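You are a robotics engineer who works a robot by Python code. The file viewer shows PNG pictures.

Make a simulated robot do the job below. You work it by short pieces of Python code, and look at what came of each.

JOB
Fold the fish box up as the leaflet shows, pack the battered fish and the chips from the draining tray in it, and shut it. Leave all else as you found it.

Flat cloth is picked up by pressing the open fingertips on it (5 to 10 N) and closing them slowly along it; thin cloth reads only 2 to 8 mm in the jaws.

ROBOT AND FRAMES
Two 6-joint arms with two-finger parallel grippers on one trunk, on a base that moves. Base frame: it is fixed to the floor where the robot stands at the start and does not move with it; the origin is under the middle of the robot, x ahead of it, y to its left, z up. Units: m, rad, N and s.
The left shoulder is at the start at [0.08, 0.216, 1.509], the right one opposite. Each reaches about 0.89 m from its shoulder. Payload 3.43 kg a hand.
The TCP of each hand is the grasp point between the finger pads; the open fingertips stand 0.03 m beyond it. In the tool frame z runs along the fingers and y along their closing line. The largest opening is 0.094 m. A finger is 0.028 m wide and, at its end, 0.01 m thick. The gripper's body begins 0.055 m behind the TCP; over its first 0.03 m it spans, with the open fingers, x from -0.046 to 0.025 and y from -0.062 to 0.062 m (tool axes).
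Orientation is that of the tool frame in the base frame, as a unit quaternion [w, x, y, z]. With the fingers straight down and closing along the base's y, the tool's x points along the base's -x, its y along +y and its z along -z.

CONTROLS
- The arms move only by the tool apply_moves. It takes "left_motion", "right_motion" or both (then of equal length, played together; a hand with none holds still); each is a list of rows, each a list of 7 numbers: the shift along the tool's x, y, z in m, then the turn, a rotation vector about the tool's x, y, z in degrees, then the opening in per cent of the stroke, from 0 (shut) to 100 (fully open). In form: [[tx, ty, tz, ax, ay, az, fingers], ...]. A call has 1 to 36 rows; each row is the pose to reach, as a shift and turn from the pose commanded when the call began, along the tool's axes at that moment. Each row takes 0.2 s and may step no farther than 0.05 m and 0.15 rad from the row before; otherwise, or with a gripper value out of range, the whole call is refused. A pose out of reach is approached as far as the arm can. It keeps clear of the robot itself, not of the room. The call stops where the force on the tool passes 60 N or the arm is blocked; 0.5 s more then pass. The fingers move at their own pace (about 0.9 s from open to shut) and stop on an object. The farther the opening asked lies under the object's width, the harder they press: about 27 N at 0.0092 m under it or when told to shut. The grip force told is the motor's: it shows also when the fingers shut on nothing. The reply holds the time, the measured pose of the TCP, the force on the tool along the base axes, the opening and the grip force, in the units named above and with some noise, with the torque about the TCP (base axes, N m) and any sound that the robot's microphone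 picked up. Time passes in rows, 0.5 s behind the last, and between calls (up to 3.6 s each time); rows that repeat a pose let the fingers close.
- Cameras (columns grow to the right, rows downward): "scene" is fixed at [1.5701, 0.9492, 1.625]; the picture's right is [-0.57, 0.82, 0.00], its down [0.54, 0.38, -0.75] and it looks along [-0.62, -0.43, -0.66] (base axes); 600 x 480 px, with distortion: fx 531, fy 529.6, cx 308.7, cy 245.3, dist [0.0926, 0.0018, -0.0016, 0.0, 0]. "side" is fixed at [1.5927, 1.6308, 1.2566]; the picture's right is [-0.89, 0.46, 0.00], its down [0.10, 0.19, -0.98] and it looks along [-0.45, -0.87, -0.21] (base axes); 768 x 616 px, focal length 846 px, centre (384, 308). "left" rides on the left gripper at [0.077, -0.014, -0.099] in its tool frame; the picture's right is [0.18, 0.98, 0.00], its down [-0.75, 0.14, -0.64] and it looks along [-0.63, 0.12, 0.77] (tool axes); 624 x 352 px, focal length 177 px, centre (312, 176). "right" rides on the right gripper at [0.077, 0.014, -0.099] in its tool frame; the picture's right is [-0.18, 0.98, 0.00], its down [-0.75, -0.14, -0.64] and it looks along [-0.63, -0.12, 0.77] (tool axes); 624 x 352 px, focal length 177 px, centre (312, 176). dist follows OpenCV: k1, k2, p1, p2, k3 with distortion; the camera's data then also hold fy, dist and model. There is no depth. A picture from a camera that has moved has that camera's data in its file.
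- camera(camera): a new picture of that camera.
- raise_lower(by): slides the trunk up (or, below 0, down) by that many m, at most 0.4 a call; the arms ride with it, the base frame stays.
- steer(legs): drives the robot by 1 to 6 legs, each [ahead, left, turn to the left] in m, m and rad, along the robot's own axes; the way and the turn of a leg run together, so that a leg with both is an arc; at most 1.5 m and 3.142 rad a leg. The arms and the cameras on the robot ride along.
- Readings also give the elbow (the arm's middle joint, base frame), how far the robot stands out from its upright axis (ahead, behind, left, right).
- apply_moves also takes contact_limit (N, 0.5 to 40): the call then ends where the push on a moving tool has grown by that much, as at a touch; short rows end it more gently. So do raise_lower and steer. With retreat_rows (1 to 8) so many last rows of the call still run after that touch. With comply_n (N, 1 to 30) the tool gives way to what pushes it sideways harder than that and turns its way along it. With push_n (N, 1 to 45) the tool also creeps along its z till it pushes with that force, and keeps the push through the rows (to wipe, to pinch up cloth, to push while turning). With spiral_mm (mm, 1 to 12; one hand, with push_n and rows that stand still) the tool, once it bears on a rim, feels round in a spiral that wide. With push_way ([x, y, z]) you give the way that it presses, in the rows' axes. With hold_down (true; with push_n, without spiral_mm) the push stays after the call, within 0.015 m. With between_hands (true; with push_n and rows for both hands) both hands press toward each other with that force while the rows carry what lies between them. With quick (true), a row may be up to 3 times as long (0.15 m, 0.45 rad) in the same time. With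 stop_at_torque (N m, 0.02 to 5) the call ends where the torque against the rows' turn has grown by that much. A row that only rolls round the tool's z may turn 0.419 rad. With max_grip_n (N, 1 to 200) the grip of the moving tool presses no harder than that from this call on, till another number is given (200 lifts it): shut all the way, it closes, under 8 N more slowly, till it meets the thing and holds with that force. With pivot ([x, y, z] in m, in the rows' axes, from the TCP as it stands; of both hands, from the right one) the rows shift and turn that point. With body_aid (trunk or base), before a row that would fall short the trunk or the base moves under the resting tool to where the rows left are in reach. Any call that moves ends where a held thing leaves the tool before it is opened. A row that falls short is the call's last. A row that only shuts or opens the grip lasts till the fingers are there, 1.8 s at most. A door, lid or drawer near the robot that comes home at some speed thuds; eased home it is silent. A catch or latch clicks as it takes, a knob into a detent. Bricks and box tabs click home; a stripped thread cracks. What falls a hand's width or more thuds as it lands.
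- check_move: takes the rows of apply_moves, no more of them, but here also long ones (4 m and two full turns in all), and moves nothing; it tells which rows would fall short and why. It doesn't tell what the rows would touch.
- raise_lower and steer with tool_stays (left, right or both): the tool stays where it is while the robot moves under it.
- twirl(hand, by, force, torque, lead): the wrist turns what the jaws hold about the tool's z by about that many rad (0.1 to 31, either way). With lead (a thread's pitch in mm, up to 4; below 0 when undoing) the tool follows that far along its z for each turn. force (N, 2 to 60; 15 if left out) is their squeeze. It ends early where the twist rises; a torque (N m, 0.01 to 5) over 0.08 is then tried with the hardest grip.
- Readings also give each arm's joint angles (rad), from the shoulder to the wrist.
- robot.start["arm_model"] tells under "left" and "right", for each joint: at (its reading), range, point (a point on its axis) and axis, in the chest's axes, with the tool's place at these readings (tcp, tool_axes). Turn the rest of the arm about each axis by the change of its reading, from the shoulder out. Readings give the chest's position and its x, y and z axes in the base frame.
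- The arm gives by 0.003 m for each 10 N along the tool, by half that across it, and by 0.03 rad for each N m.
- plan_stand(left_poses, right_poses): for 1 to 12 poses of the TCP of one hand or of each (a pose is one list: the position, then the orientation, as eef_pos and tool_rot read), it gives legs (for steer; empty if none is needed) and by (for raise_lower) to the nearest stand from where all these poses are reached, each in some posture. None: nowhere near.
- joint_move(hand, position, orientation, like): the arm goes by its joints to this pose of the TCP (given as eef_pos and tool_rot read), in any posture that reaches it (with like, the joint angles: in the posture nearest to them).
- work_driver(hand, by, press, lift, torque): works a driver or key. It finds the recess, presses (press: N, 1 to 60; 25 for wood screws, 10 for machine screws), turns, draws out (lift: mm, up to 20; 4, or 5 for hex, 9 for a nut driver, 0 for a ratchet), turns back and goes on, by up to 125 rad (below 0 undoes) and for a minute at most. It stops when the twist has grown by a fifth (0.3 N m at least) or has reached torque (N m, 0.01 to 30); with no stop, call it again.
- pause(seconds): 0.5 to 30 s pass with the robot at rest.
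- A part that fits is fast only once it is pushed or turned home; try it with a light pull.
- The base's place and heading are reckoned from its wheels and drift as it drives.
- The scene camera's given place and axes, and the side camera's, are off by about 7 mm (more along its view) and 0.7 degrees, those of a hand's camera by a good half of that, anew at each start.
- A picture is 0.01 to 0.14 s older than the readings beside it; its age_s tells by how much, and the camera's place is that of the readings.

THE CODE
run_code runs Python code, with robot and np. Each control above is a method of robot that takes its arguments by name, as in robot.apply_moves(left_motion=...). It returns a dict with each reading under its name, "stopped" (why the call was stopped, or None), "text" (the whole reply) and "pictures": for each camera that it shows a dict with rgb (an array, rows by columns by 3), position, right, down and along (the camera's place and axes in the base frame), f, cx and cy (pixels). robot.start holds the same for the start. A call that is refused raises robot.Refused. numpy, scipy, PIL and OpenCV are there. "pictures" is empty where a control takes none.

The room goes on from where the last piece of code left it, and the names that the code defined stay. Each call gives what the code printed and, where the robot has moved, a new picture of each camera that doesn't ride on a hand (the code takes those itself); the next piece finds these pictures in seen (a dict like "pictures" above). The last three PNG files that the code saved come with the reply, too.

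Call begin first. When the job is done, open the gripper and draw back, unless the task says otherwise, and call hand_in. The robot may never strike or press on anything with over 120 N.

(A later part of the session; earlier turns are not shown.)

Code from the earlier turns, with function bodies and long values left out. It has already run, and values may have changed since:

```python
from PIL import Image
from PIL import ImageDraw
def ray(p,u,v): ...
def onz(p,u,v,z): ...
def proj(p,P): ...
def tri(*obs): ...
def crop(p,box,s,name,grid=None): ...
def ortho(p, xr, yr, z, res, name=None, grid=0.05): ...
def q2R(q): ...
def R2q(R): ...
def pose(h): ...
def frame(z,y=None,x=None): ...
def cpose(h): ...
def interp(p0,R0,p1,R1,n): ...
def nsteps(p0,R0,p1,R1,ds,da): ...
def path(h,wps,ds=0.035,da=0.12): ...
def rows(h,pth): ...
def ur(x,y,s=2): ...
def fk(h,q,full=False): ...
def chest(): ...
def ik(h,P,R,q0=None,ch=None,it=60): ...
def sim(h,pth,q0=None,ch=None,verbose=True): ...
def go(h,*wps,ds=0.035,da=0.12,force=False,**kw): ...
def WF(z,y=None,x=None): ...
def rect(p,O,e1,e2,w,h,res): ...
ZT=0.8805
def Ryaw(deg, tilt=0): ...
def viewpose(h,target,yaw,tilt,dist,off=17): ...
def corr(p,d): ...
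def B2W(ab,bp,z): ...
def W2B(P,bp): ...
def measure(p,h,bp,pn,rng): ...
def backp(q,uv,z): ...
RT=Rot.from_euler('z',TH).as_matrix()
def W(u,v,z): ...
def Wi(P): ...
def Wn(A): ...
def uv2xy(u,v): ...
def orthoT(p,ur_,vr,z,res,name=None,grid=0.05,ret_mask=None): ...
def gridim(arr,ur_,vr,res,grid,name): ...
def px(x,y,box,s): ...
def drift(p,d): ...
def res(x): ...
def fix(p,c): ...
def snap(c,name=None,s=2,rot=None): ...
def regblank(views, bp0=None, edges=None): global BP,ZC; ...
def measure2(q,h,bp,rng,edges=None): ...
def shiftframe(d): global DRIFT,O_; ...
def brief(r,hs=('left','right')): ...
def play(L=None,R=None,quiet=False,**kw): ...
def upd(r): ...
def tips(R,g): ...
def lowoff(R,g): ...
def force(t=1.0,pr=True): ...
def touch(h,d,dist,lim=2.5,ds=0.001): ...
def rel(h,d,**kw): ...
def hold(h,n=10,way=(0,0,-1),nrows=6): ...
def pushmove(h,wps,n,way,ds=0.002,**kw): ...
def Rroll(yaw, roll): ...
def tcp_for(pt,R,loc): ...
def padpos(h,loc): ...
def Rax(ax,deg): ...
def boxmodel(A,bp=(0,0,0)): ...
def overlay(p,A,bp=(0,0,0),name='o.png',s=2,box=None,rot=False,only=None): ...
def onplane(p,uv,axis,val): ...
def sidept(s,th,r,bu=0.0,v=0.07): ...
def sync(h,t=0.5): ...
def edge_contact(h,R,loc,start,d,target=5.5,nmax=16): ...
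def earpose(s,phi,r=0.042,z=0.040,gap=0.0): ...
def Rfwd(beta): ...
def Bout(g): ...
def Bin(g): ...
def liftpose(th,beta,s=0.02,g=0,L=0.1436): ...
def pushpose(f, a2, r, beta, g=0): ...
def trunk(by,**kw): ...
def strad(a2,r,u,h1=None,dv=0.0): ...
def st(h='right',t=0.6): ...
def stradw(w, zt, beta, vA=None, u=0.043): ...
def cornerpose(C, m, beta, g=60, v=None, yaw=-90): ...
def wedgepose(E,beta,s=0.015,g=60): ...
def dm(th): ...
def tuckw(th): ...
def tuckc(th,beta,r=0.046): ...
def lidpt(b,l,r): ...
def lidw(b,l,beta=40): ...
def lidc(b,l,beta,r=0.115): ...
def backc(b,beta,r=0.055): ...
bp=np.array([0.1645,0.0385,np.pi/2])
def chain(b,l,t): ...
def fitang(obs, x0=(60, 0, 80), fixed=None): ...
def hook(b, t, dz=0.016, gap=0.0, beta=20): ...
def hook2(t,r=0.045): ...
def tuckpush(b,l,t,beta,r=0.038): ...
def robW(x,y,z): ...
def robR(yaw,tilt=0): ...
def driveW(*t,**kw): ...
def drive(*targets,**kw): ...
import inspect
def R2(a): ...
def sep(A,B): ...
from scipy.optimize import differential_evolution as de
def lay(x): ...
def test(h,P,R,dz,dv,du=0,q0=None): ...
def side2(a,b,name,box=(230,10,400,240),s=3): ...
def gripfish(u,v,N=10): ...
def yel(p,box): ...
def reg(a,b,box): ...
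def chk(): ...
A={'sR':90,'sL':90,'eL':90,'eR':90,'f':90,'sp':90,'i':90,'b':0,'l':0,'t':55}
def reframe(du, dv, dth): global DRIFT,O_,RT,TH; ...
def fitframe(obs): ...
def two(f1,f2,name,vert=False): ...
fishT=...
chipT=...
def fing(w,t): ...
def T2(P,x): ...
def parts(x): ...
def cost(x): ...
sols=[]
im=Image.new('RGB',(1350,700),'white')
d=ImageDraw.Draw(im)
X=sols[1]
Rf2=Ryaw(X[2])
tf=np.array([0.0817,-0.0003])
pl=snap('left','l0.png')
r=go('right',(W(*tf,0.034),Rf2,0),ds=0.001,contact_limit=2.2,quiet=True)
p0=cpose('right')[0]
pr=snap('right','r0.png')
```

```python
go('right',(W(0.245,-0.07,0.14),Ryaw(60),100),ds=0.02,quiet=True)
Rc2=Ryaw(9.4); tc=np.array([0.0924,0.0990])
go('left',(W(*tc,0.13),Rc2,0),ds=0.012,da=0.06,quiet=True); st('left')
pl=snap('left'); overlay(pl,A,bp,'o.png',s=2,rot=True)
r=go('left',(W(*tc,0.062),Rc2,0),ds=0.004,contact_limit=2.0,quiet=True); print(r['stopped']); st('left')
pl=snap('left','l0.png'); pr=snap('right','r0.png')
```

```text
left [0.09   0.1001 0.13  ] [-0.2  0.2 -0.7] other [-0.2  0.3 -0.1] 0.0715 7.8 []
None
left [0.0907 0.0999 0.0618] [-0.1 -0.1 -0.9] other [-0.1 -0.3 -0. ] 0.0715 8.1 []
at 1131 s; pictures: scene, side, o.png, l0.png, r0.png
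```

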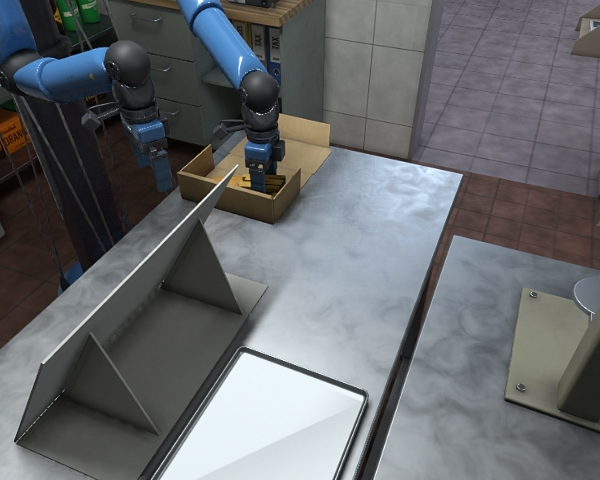

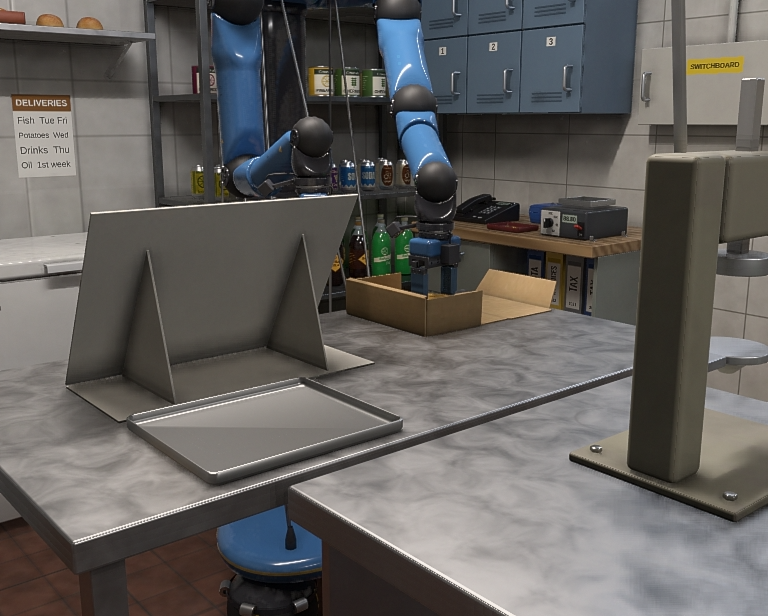

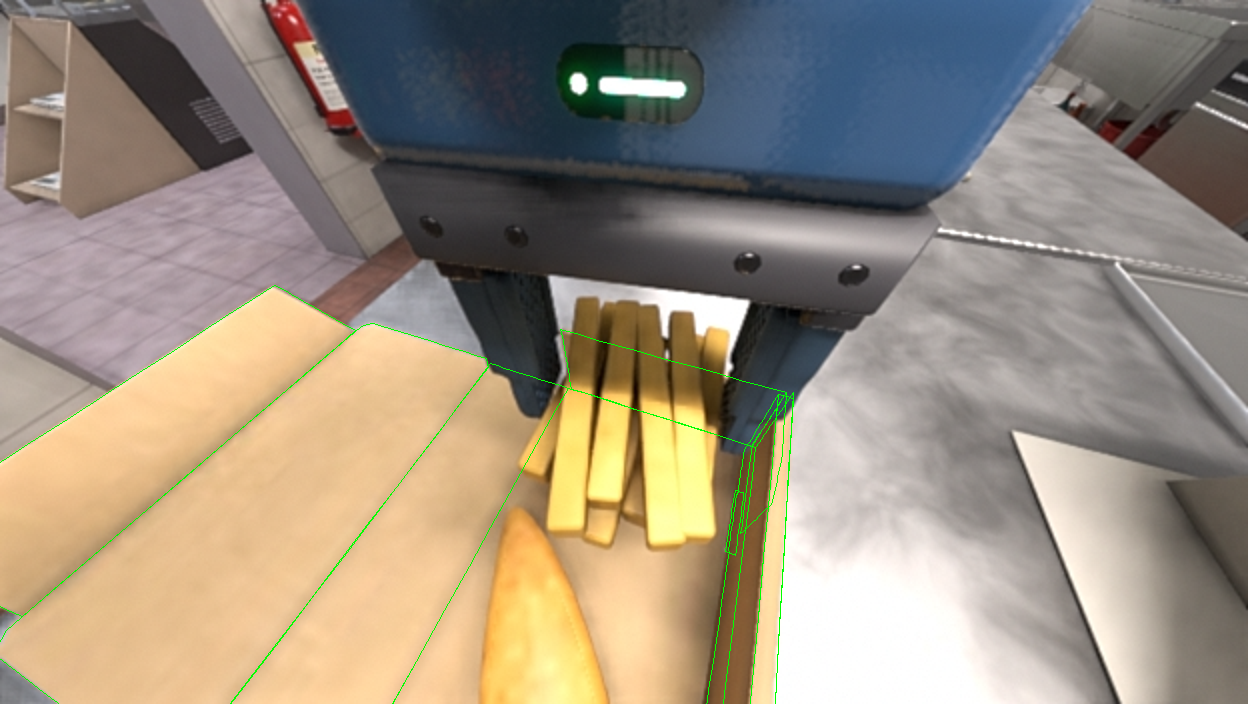

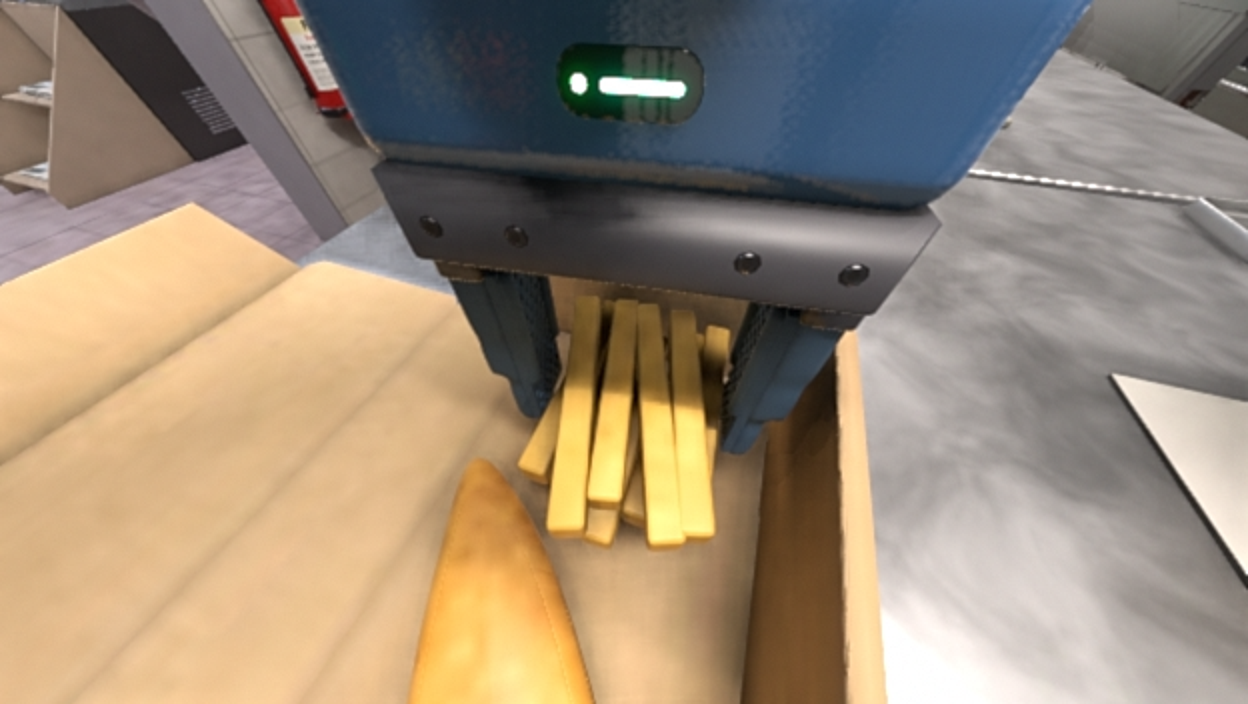

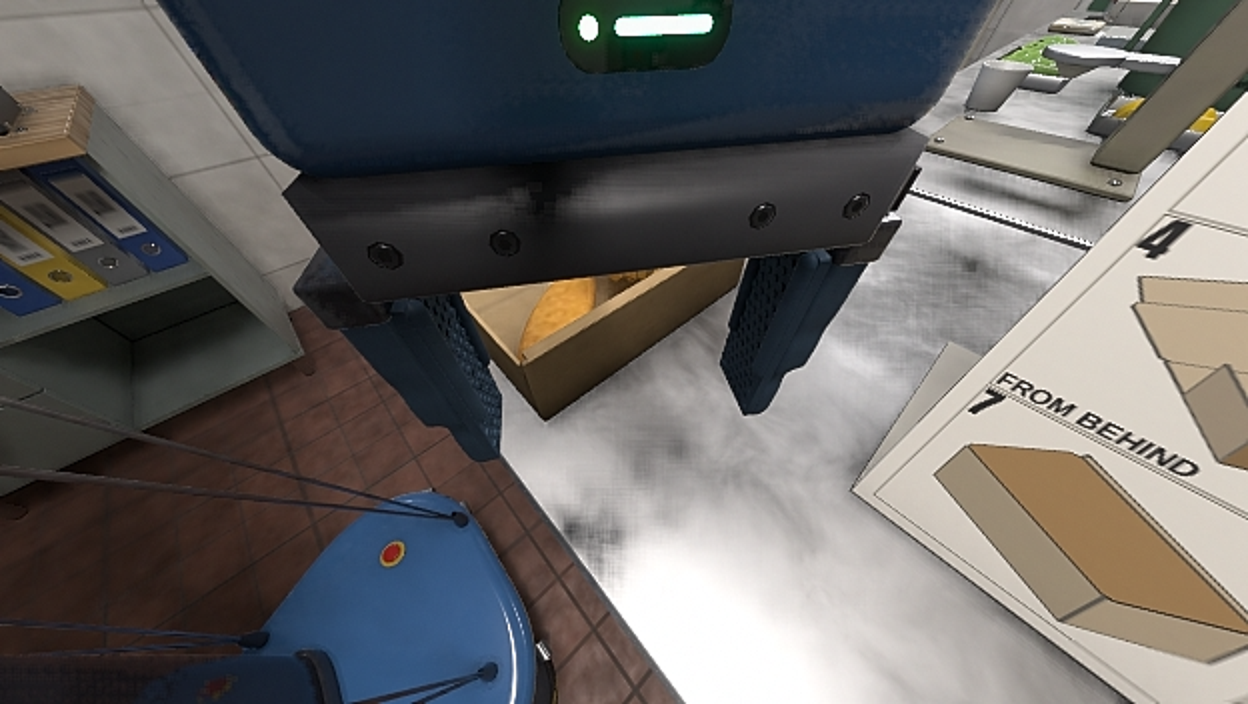

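```python
tc=np.array([0.0938,0.0990])
r=go('left',(W(*tc,0.040),Rc2,0),ds=0.002,contact_limit=2.2,quiet=True); print(r['stopped']); st('left')
pl=snap('left','l0.png')
if not r['stopped']:
    r=go('left',(W(*tc,0.033),Rc2,0),ds=0.001,contact_limit=2.2,quiet=True); print(r['stopped']); st('left')
if Wi(pose('left')[0])[2]<0.038:
    p0=cpose('left')[0]
    go('left',*[(p0,Rc2,83)]*5,quiet=True); st('left')
    go('left',(W(*tc,0.07),Rc2,83),ds=0.004,quiet=True); st('left')
    go('left',(W(*tc,0.13),Rc2,83),(W(0.06,0.03,0.15),Ryaw(0),100),ds=0.02,quiet=True); st('left')
    pl=snap('left','l1.png'); orthoT(pl,(0.0,0.18),(-0.09,0.17),0.014,0.0003,'o0.png',0.02)
```

```text
left sim worst 0.0074 margins [1.3  1.18 0.   2.86 0.76 2.27] bad [7, 8, 9] 5 of 12 q [-0.57  0.98  0.    0.03  0.   -1.    0.73]
Traceback (most recent call last):
  File "code107", line 2, in <module>
    r=go('left',(W(*tc,0.040),Rc2,0),ds=0.002,contact_limit=2.2,quiet=True); print(r['stopped']); st('left')
  File "code10", line 11, in go
    if not sim(h,pth,verbose=False) and not force: raise RuntimeError('path not reachable')
                                                   ^^^^^^^^^^^^^^^^^^^^^^^^^^^^^^^^^^^^^^^^
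RuntimeError: path not reachable
at 1131 s; pictures: none, as the robot has not moved
```

```python
trunk(-0.05,tool_stays='left'); sync('left'); st('left')
r=go('left',(W(*tc,0.040),Rc2,0),ds=0.002,contact_limit=2.2,quiet=True); print(r['stopped']); st('left')
pl=snap('left','l0.png')
if not r['stopped']:
    r=go('left',(W(*tc,0.033),Rc2,0),ds=0.001,contact_limit=2.2,quiet=True); print(r['stopped']); st('left')
if Wi(pose('left')[0])[2]<0.038:
    p0=cpose('left')[0]
    go('left',*[(p0,Rc2,83)]*5,quiet=True); st('left')
    go('left',(W(*tc,0.07),Rc2,83),ds=0.004,quiet=True); st('left')
    go('left',(W(*tc,0.125),Rc2,83),(W(0.06,0.03,0.135),Ryaw(0),100),ds=0.02,quiet=True); st('left')
    pl=snap('left','l1.png'); orthoT(pl,(0.0,0.18),(-0.09,0.17),0.014,0.0003,'o0.png',0.02)
```

```text
t=1132.6
 left: p=[0.0909 0.0994 0.062 ] z=[ 0.003  0.003 -1.   ] y=[-0.986 -0.166 -0.003] F=[ 1.37 -0.32 -0.9 ] w=0.0715 gf=9.1
 right: p=[ 0.2443 -0.0701  0.0908] z=[-0.003 -0.003 -1.   ] y=[-0.506 -0.862  0.004] F=[-1.    0.06  0.3 ] w=0.094 gf=0.0
[ 0.0004 -0.4696  0.5752]
left [0.0908 0.0994 0.0622] [ 0.4 -0.2 -1.3] other [-0.2 -0.1  0. ] 0.0715 8.4 []
None
left [0.0938 0.0996 0.0384] [ 0.2  0.1 -0.7] other [0.2 0.3 0.1] 0.0715 8.4 []
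stopped in row 7 (left hand): the force on the tool changed by as much as was asked; the commanded pose now lies on the row's line, as far along as the tool got
left [0.0943 0.0986 0.0342] [-0.1  0.2 -0.7] other [ 0.1 -0.3 -0. ] 0.0711 8.5 []
left [0.0941 0.0999 0.0329] [ 0.5 -0.   0.2] other [-0.1 -0.4  0.1] 0.0782 0.1 []
left [0.0935 0.1    0.07  ] [-0.1 -0.1  0.1] other [-0.2 -0.3 -0.1] 0.0782 0.0 []
left [0.0599 0.0299 0.1353] [ 0.1 -0.  -0. ] other [-0.1  0.  -0.5] 0.0941 0.1 []
at 1147 s; pictures: scene, side, l0.png, l1.png, o0.png
```

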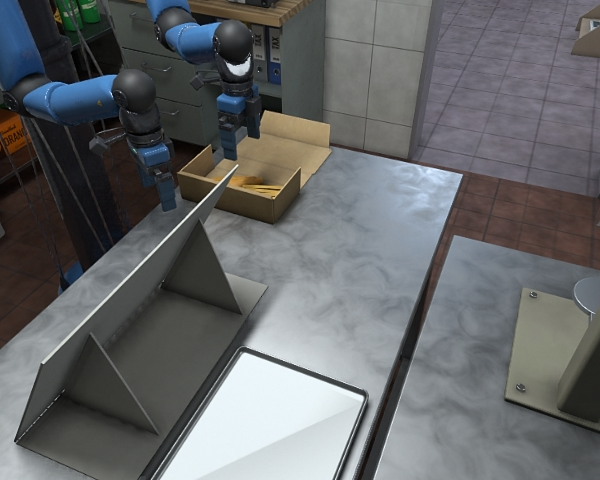

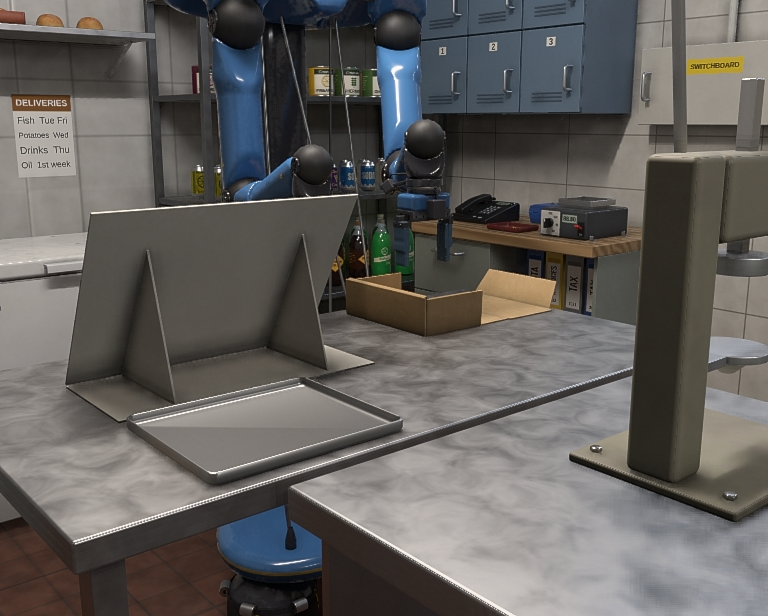

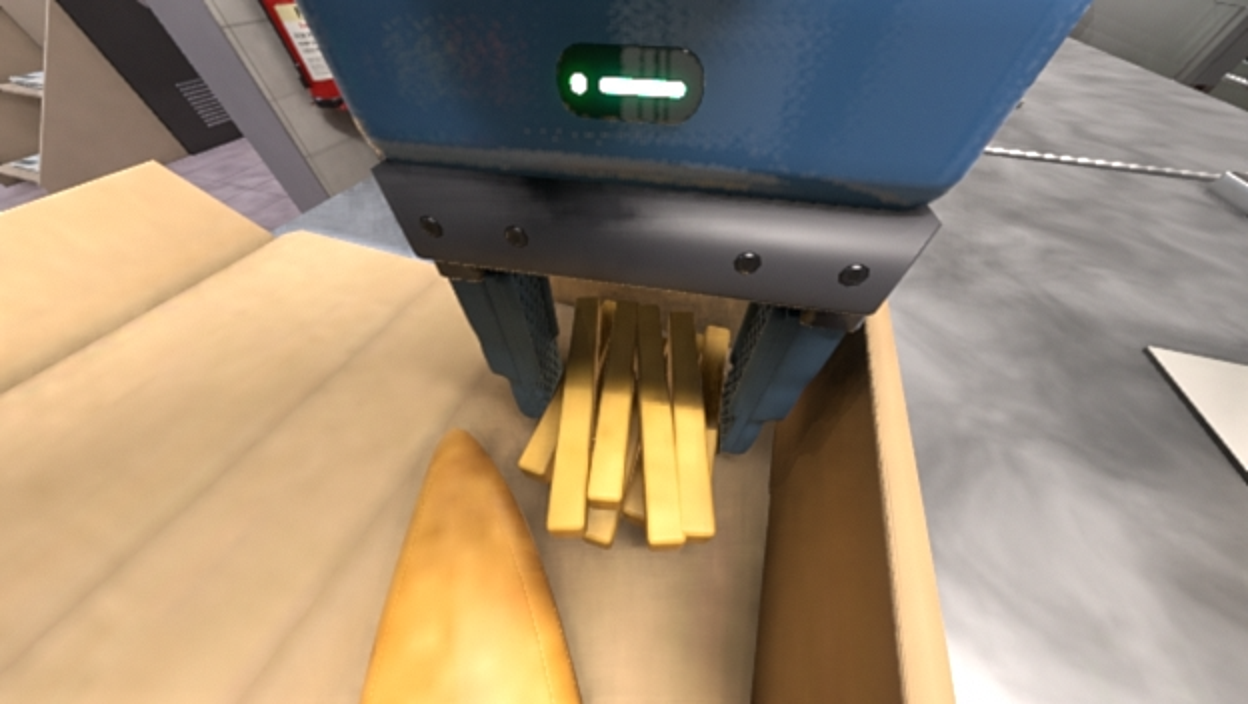

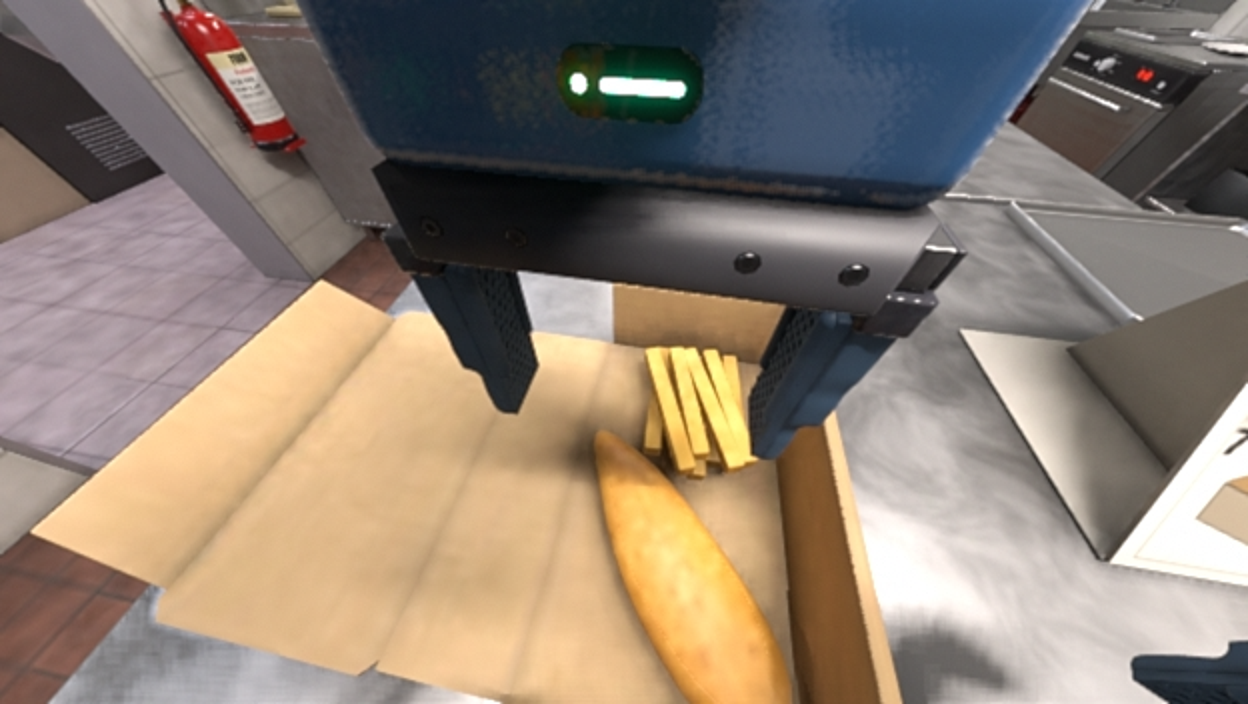

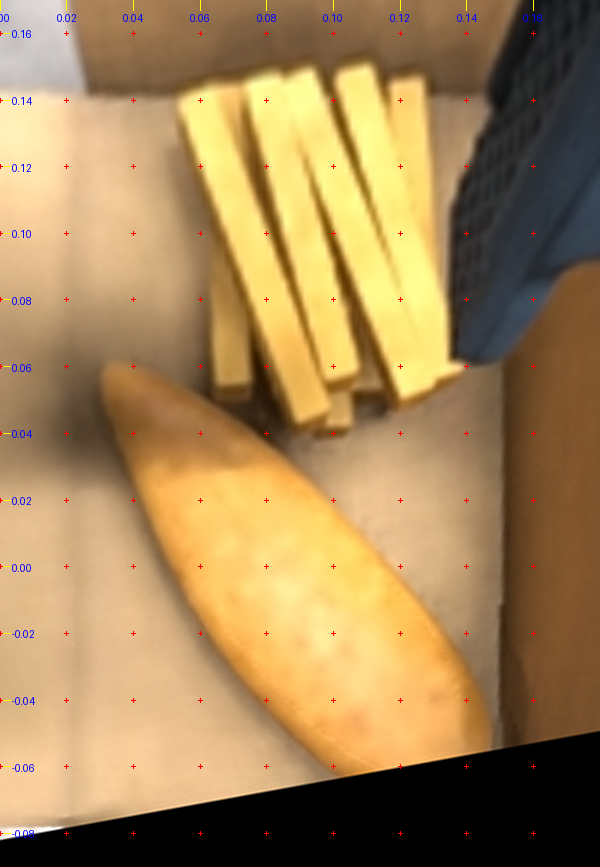

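```python
import linecache
ks=[k for k in linecache.cache if k.startswith('code')]
ks.sort(key=lambda k:int(k[4:]))
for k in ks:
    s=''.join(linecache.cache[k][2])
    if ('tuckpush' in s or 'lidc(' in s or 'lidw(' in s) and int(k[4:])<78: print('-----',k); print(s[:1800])
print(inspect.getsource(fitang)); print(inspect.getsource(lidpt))
print(Wi(onz(pl,*ur(1110,560),ZT)),Wi(onz(pl,*ur(962,330),ZT)))
```

```text
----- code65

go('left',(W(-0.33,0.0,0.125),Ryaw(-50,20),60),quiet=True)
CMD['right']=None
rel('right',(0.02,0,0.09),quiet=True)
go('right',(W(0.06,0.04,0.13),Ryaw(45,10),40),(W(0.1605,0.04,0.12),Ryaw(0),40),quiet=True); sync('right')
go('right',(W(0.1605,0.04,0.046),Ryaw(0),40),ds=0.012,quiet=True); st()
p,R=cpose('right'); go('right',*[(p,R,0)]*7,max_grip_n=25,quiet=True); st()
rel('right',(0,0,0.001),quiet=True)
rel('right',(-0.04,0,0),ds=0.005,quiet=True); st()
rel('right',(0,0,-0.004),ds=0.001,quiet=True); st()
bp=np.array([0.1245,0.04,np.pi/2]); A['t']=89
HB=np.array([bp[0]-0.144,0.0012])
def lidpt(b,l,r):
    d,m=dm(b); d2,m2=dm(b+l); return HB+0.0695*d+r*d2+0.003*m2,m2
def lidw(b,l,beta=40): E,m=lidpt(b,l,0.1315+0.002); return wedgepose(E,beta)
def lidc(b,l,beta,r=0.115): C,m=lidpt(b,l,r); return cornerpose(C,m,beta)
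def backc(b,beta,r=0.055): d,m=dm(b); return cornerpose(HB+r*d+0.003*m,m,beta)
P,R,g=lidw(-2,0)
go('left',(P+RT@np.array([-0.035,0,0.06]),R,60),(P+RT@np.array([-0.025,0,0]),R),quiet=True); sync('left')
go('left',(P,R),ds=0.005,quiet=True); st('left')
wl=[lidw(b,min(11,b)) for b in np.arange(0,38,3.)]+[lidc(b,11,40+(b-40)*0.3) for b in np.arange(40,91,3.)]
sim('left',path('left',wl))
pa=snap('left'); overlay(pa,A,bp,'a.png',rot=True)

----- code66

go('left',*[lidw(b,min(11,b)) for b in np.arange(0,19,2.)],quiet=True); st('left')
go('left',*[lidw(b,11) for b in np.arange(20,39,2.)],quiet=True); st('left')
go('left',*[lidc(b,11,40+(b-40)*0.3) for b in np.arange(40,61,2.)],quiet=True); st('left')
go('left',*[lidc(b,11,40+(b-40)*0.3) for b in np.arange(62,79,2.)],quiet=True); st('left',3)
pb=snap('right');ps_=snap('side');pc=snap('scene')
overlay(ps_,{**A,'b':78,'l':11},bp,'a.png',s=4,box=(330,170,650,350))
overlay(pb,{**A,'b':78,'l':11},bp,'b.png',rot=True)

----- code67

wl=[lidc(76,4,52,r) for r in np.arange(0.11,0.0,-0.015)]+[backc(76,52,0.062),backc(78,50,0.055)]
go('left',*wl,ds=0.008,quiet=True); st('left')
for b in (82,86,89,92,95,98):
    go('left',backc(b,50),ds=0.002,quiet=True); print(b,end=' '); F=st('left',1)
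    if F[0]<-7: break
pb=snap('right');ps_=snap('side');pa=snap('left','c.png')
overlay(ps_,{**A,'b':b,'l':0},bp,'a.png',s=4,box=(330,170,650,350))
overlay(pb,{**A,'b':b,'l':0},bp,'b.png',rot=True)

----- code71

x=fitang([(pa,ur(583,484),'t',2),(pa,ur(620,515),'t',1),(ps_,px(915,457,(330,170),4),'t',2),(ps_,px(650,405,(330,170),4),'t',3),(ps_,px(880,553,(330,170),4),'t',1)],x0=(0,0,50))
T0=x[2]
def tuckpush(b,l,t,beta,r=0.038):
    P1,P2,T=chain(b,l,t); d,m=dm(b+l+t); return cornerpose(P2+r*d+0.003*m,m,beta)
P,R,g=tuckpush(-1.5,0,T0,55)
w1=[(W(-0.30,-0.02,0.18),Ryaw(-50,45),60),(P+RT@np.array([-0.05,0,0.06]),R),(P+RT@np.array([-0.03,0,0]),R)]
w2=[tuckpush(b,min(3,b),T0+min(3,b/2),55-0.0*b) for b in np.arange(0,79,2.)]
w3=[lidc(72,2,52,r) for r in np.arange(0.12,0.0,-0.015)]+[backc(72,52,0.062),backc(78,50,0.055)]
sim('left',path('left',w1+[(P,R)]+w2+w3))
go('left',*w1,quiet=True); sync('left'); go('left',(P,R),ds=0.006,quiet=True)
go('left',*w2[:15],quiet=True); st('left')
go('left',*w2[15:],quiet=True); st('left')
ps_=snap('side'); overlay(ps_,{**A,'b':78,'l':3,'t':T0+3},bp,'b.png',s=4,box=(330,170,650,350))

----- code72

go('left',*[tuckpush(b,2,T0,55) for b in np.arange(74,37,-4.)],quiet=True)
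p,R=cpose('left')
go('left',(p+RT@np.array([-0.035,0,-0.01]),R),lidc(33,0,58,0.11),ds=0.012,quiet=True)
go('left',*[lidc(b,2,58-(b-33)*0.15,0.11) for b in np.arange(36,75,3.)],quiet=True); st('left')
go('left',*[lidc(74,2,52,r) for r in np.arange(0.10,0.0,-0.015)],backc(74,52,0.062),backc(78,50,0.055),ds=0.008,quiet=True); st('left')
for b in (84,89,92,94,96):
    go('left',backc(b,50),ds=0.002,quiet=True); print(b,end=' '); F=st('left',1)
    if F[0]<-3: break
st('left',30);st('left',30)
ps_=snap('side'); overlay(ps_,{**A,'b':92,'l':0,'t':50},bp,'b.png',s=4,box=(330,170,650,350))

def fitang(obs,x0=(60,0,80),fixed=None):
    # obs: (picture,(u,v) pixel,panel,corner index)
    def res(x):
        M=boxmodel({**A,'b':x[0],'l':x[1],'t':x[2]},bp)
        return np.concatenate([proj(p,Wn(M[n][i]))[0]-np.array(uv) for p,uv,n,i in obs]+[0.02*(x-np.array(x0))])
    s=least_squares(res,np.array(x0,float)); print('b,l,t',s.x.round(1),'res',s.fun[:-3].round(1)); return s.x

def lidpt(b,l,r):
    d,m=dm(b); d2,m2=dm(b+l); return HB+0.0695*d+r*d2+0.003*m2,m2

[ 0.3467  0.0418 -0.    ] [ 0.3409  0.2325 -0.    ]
at 1147 s; pictures: none, as the robot has not moved
```

```python
HB=np.array([0.0205,0.0012]); VB=0.0385
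trunk(0.048)
P,R,g=tuckpush(-1.5,0,55,55)
go('left',(W(-0.15,0.0,0.17),Ryaw(-25,20),60),(W(-0.30,-0.02,0.16),Ryaw(-50,45),60),(P+RT@np.array([-0.05,0,0.05]),R),(P+RT@np.array([-0.03,0,0]),R),quiet=True); sync('left'); st('left')
Rp=Ryaw(90,33)
def presspose(u,z,R,v=None,g=60): return (W(u,VB if v is None else v,z)-R@np.array([0.014,0,0.03]),R,g)
w=[(W(0.20,-0.02,0.15),Ryaw(75,10),60),presspose(0.02,0.11,Ryaw(90,25)),presspose(-0.013,0.06,Rp),presspose(-0.013,0.015,Rp)]
go('right',*w,ds=0.02,quiet=True); st('right')
pr=snap('right','r0.png'); pl=snap('left','l0.png'); overlay(pl,A,bp,'o.png',rot=True)
```

```text
t=1148.2
 left: p=[0.0578 0.0305 0.1826] z=[ 0.003 -0.    -1.   ] y=[-1.    -0.001 -0.003] F=[-0.51 -0.02  0.6 ] w=0.0941 gf=0.0
 right: p=[ 0.2439 -0.0704  0.1375] z=[-0.003 -0.003 -1.   ] y=[-0.508 -0.861  0.004] F=[ 0.03  0.2  -0.1 ] w=0.094 gf=0.0
[ 0.0004 -0.471   0.6227]
left [-0.2652  0.0395  0.0306] [ 0.3 -0.3 -0.1] other [0.  0.1 0.1] 0.0561 0.0 []
right [-0.0115  0.0382  0.0475] [0.1 0.3 0.2] other [-0.3  0.  -0.3] 0.061 0.1 []
at 1160 s; pictures: scene, side, r0.png, l0.png, o.png
```

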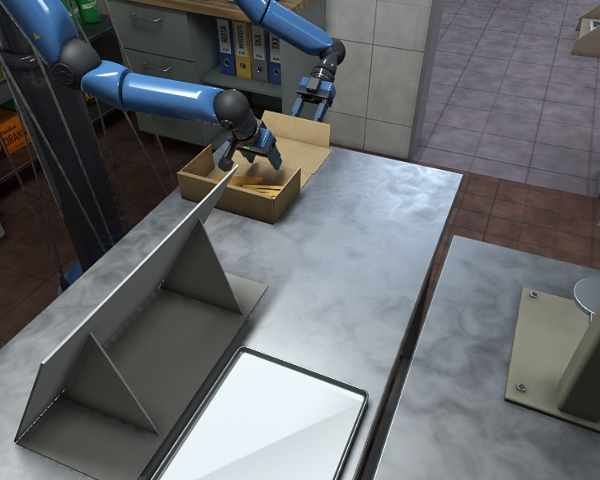

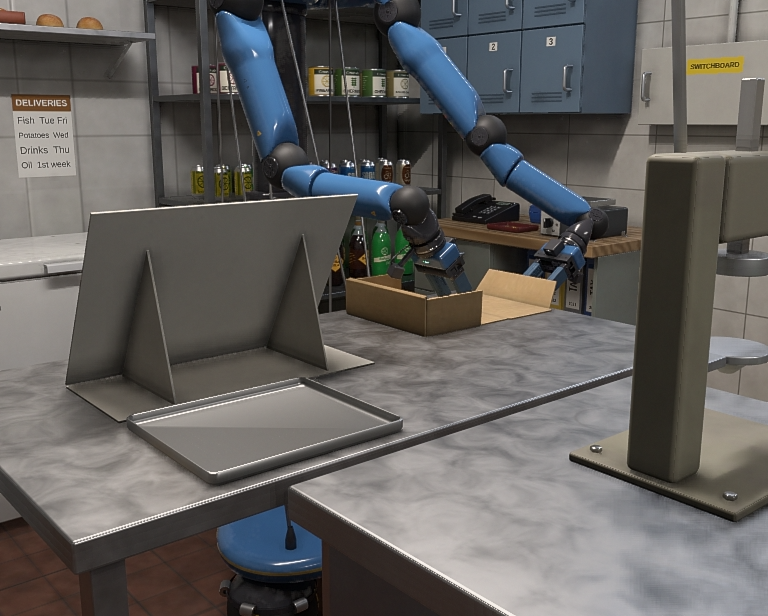

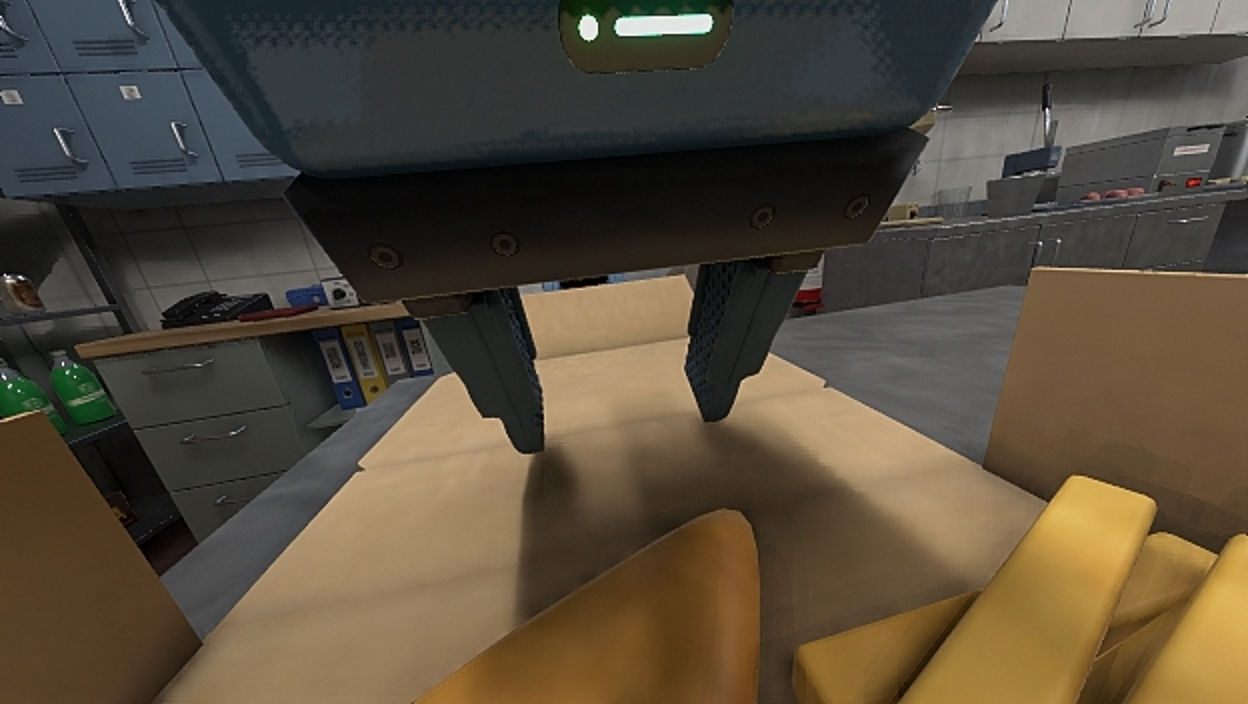

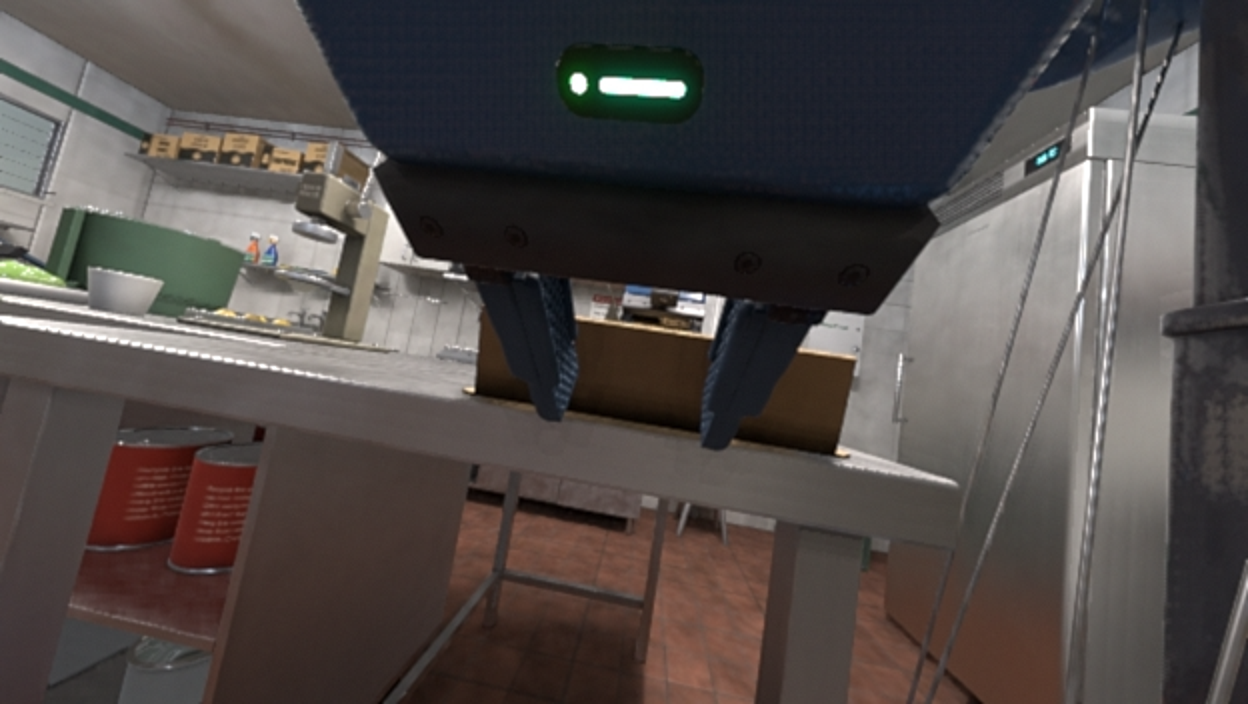

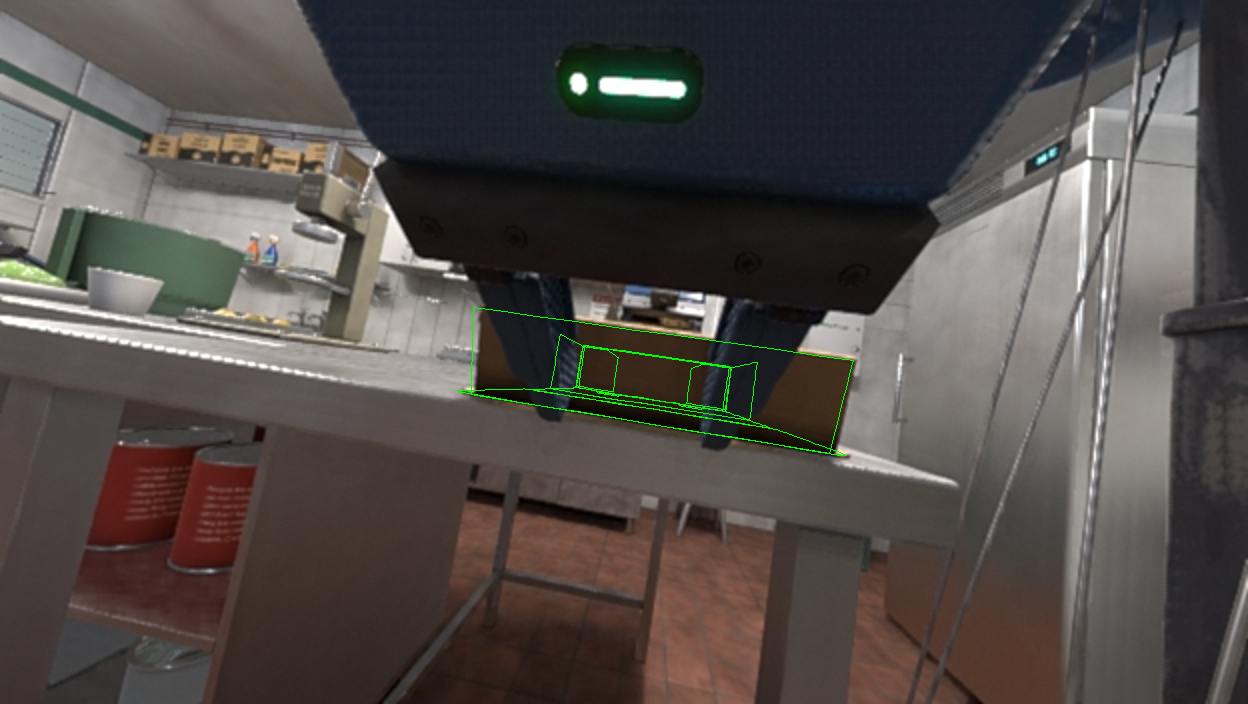

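```python
touch('right',(0,0,-1),0.016,lim=2.5)
hold('right',12)
P,R,g=tuckpush(0,-2,55,55,0.032)
go('left',(P,R,g),ds=0.005,quiet=True); st('left')
def tp(l): return tuckpush(0,l,55+min(7,l*0.4),55,0.032)
go('left',*[tp(l) for l in np.arange(0,15.1,1.5)],quiet=True); st('left')
go('left',*[tp(l) for l in np.arange(16.5,30.1,1.5)],quiet=True); st('left')
ps_=snap('side'); overlay(ps_,{**A,'b':0,'l':30,'t':62},bp,'b.png',s=4,box=(330,170,650,350))
pr=snap('right'); overlay(pr,{**A,'b':0,'l':30,'t':62},bp,'o.png',rot=True)
```

```text
right touch True [-0.0095  0.0394  0.0356] [-0.06 -0.94  1.38]
t=1165.7
 right: p=[-0.0093  0.0394  0.0353] z=[-0.553  0.002 -0.833] y=[-0.002 -1.    -0.001] F=[ 0.69 -2.69 10.2 ] w=0.0561 gf=0.6
left [-0.233   0.0397  0.0236] [ 0.2 -0.2  0.2] other [ 0.5 -2.8 11.2] 0.0561 0.0 []
left [-0.218   0.0399  0.0705] [-1.4  0.9 -0.4] other [ 0.5 -3.4 11.8] 0.0563 0.3 []
left [-0.1978  0.0396  0.105 ] [-1.1  0.1 -0.3] other [ 0.9 -3.1 11.7] 0.0561 0.0 []
at 1175 s; pictures: scene, side, b.png, o.png
```

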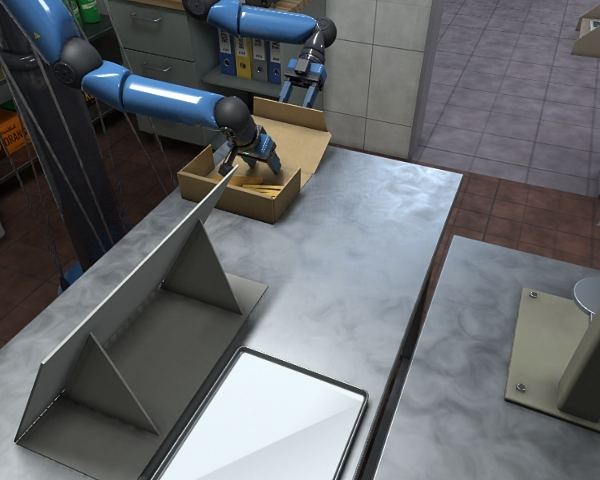

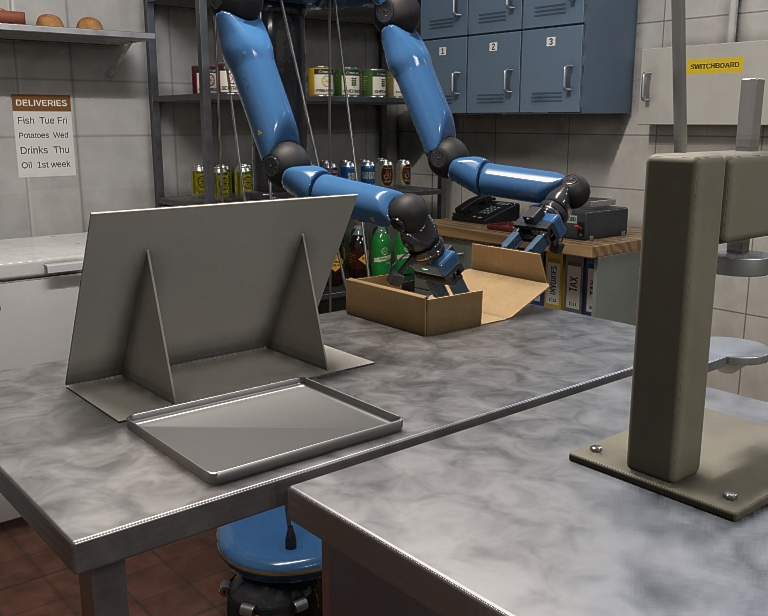

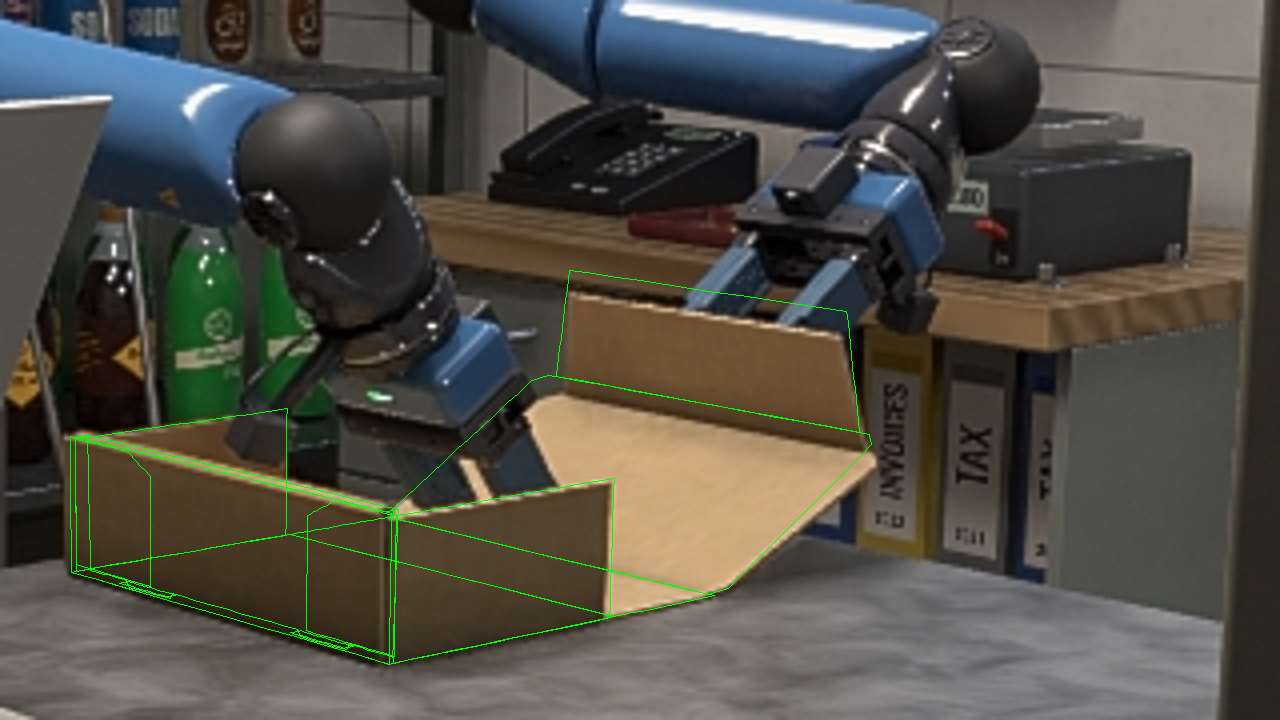

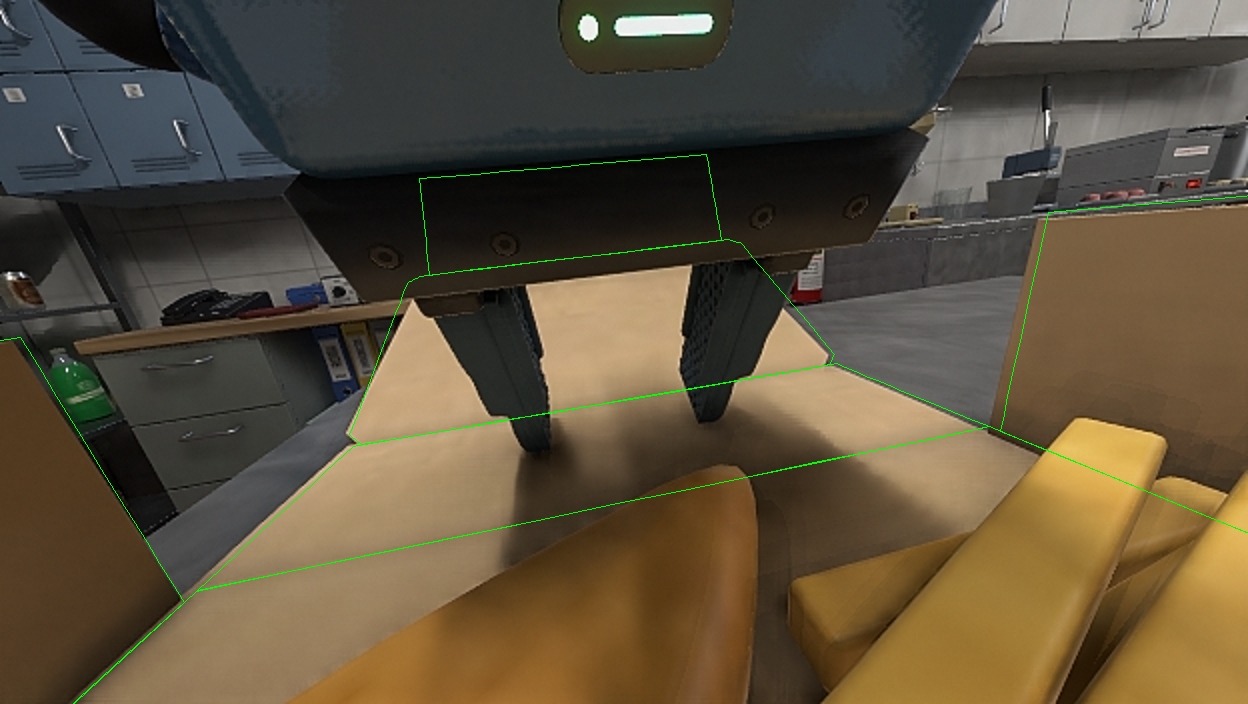

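```python
def tp2(l): return tuckpush(0,l,62,55-max(0,l-40)*0.6,0.032)
go('left',*[tp2(l) for l in np.arange(32,66.1,2)],quiet=True); st('left',1)
ps_=snap('side'); overlay(ps_,{**A,'b':0,'l':62,'t':70},bp,'a.png',s=4,box=(330,170,650,350))
go('left',*[tp2(l) for l in np.arange(63,20,-4)],quiet=True); st('left',1)
ps_=snap('side'); overlay(ps_,{**A,'b':0,'l':33,'t':57},bp,'b.png',s=4,box=(330,170,650,350))
```

```text
left [-0.1124  0.0397  0.1654] [-1.2 -0.8  0.5] other [ 1.  -2.2 11. ] 0.056 0.1 []
left [-0.2066  0.0393  0.0902] [-0.9 -0.2  0.1] other [ 0.7 -2.5 11.1] 0.056 0.1 []
at 1183 s; pictures: scene, side, a.png, b.png
```

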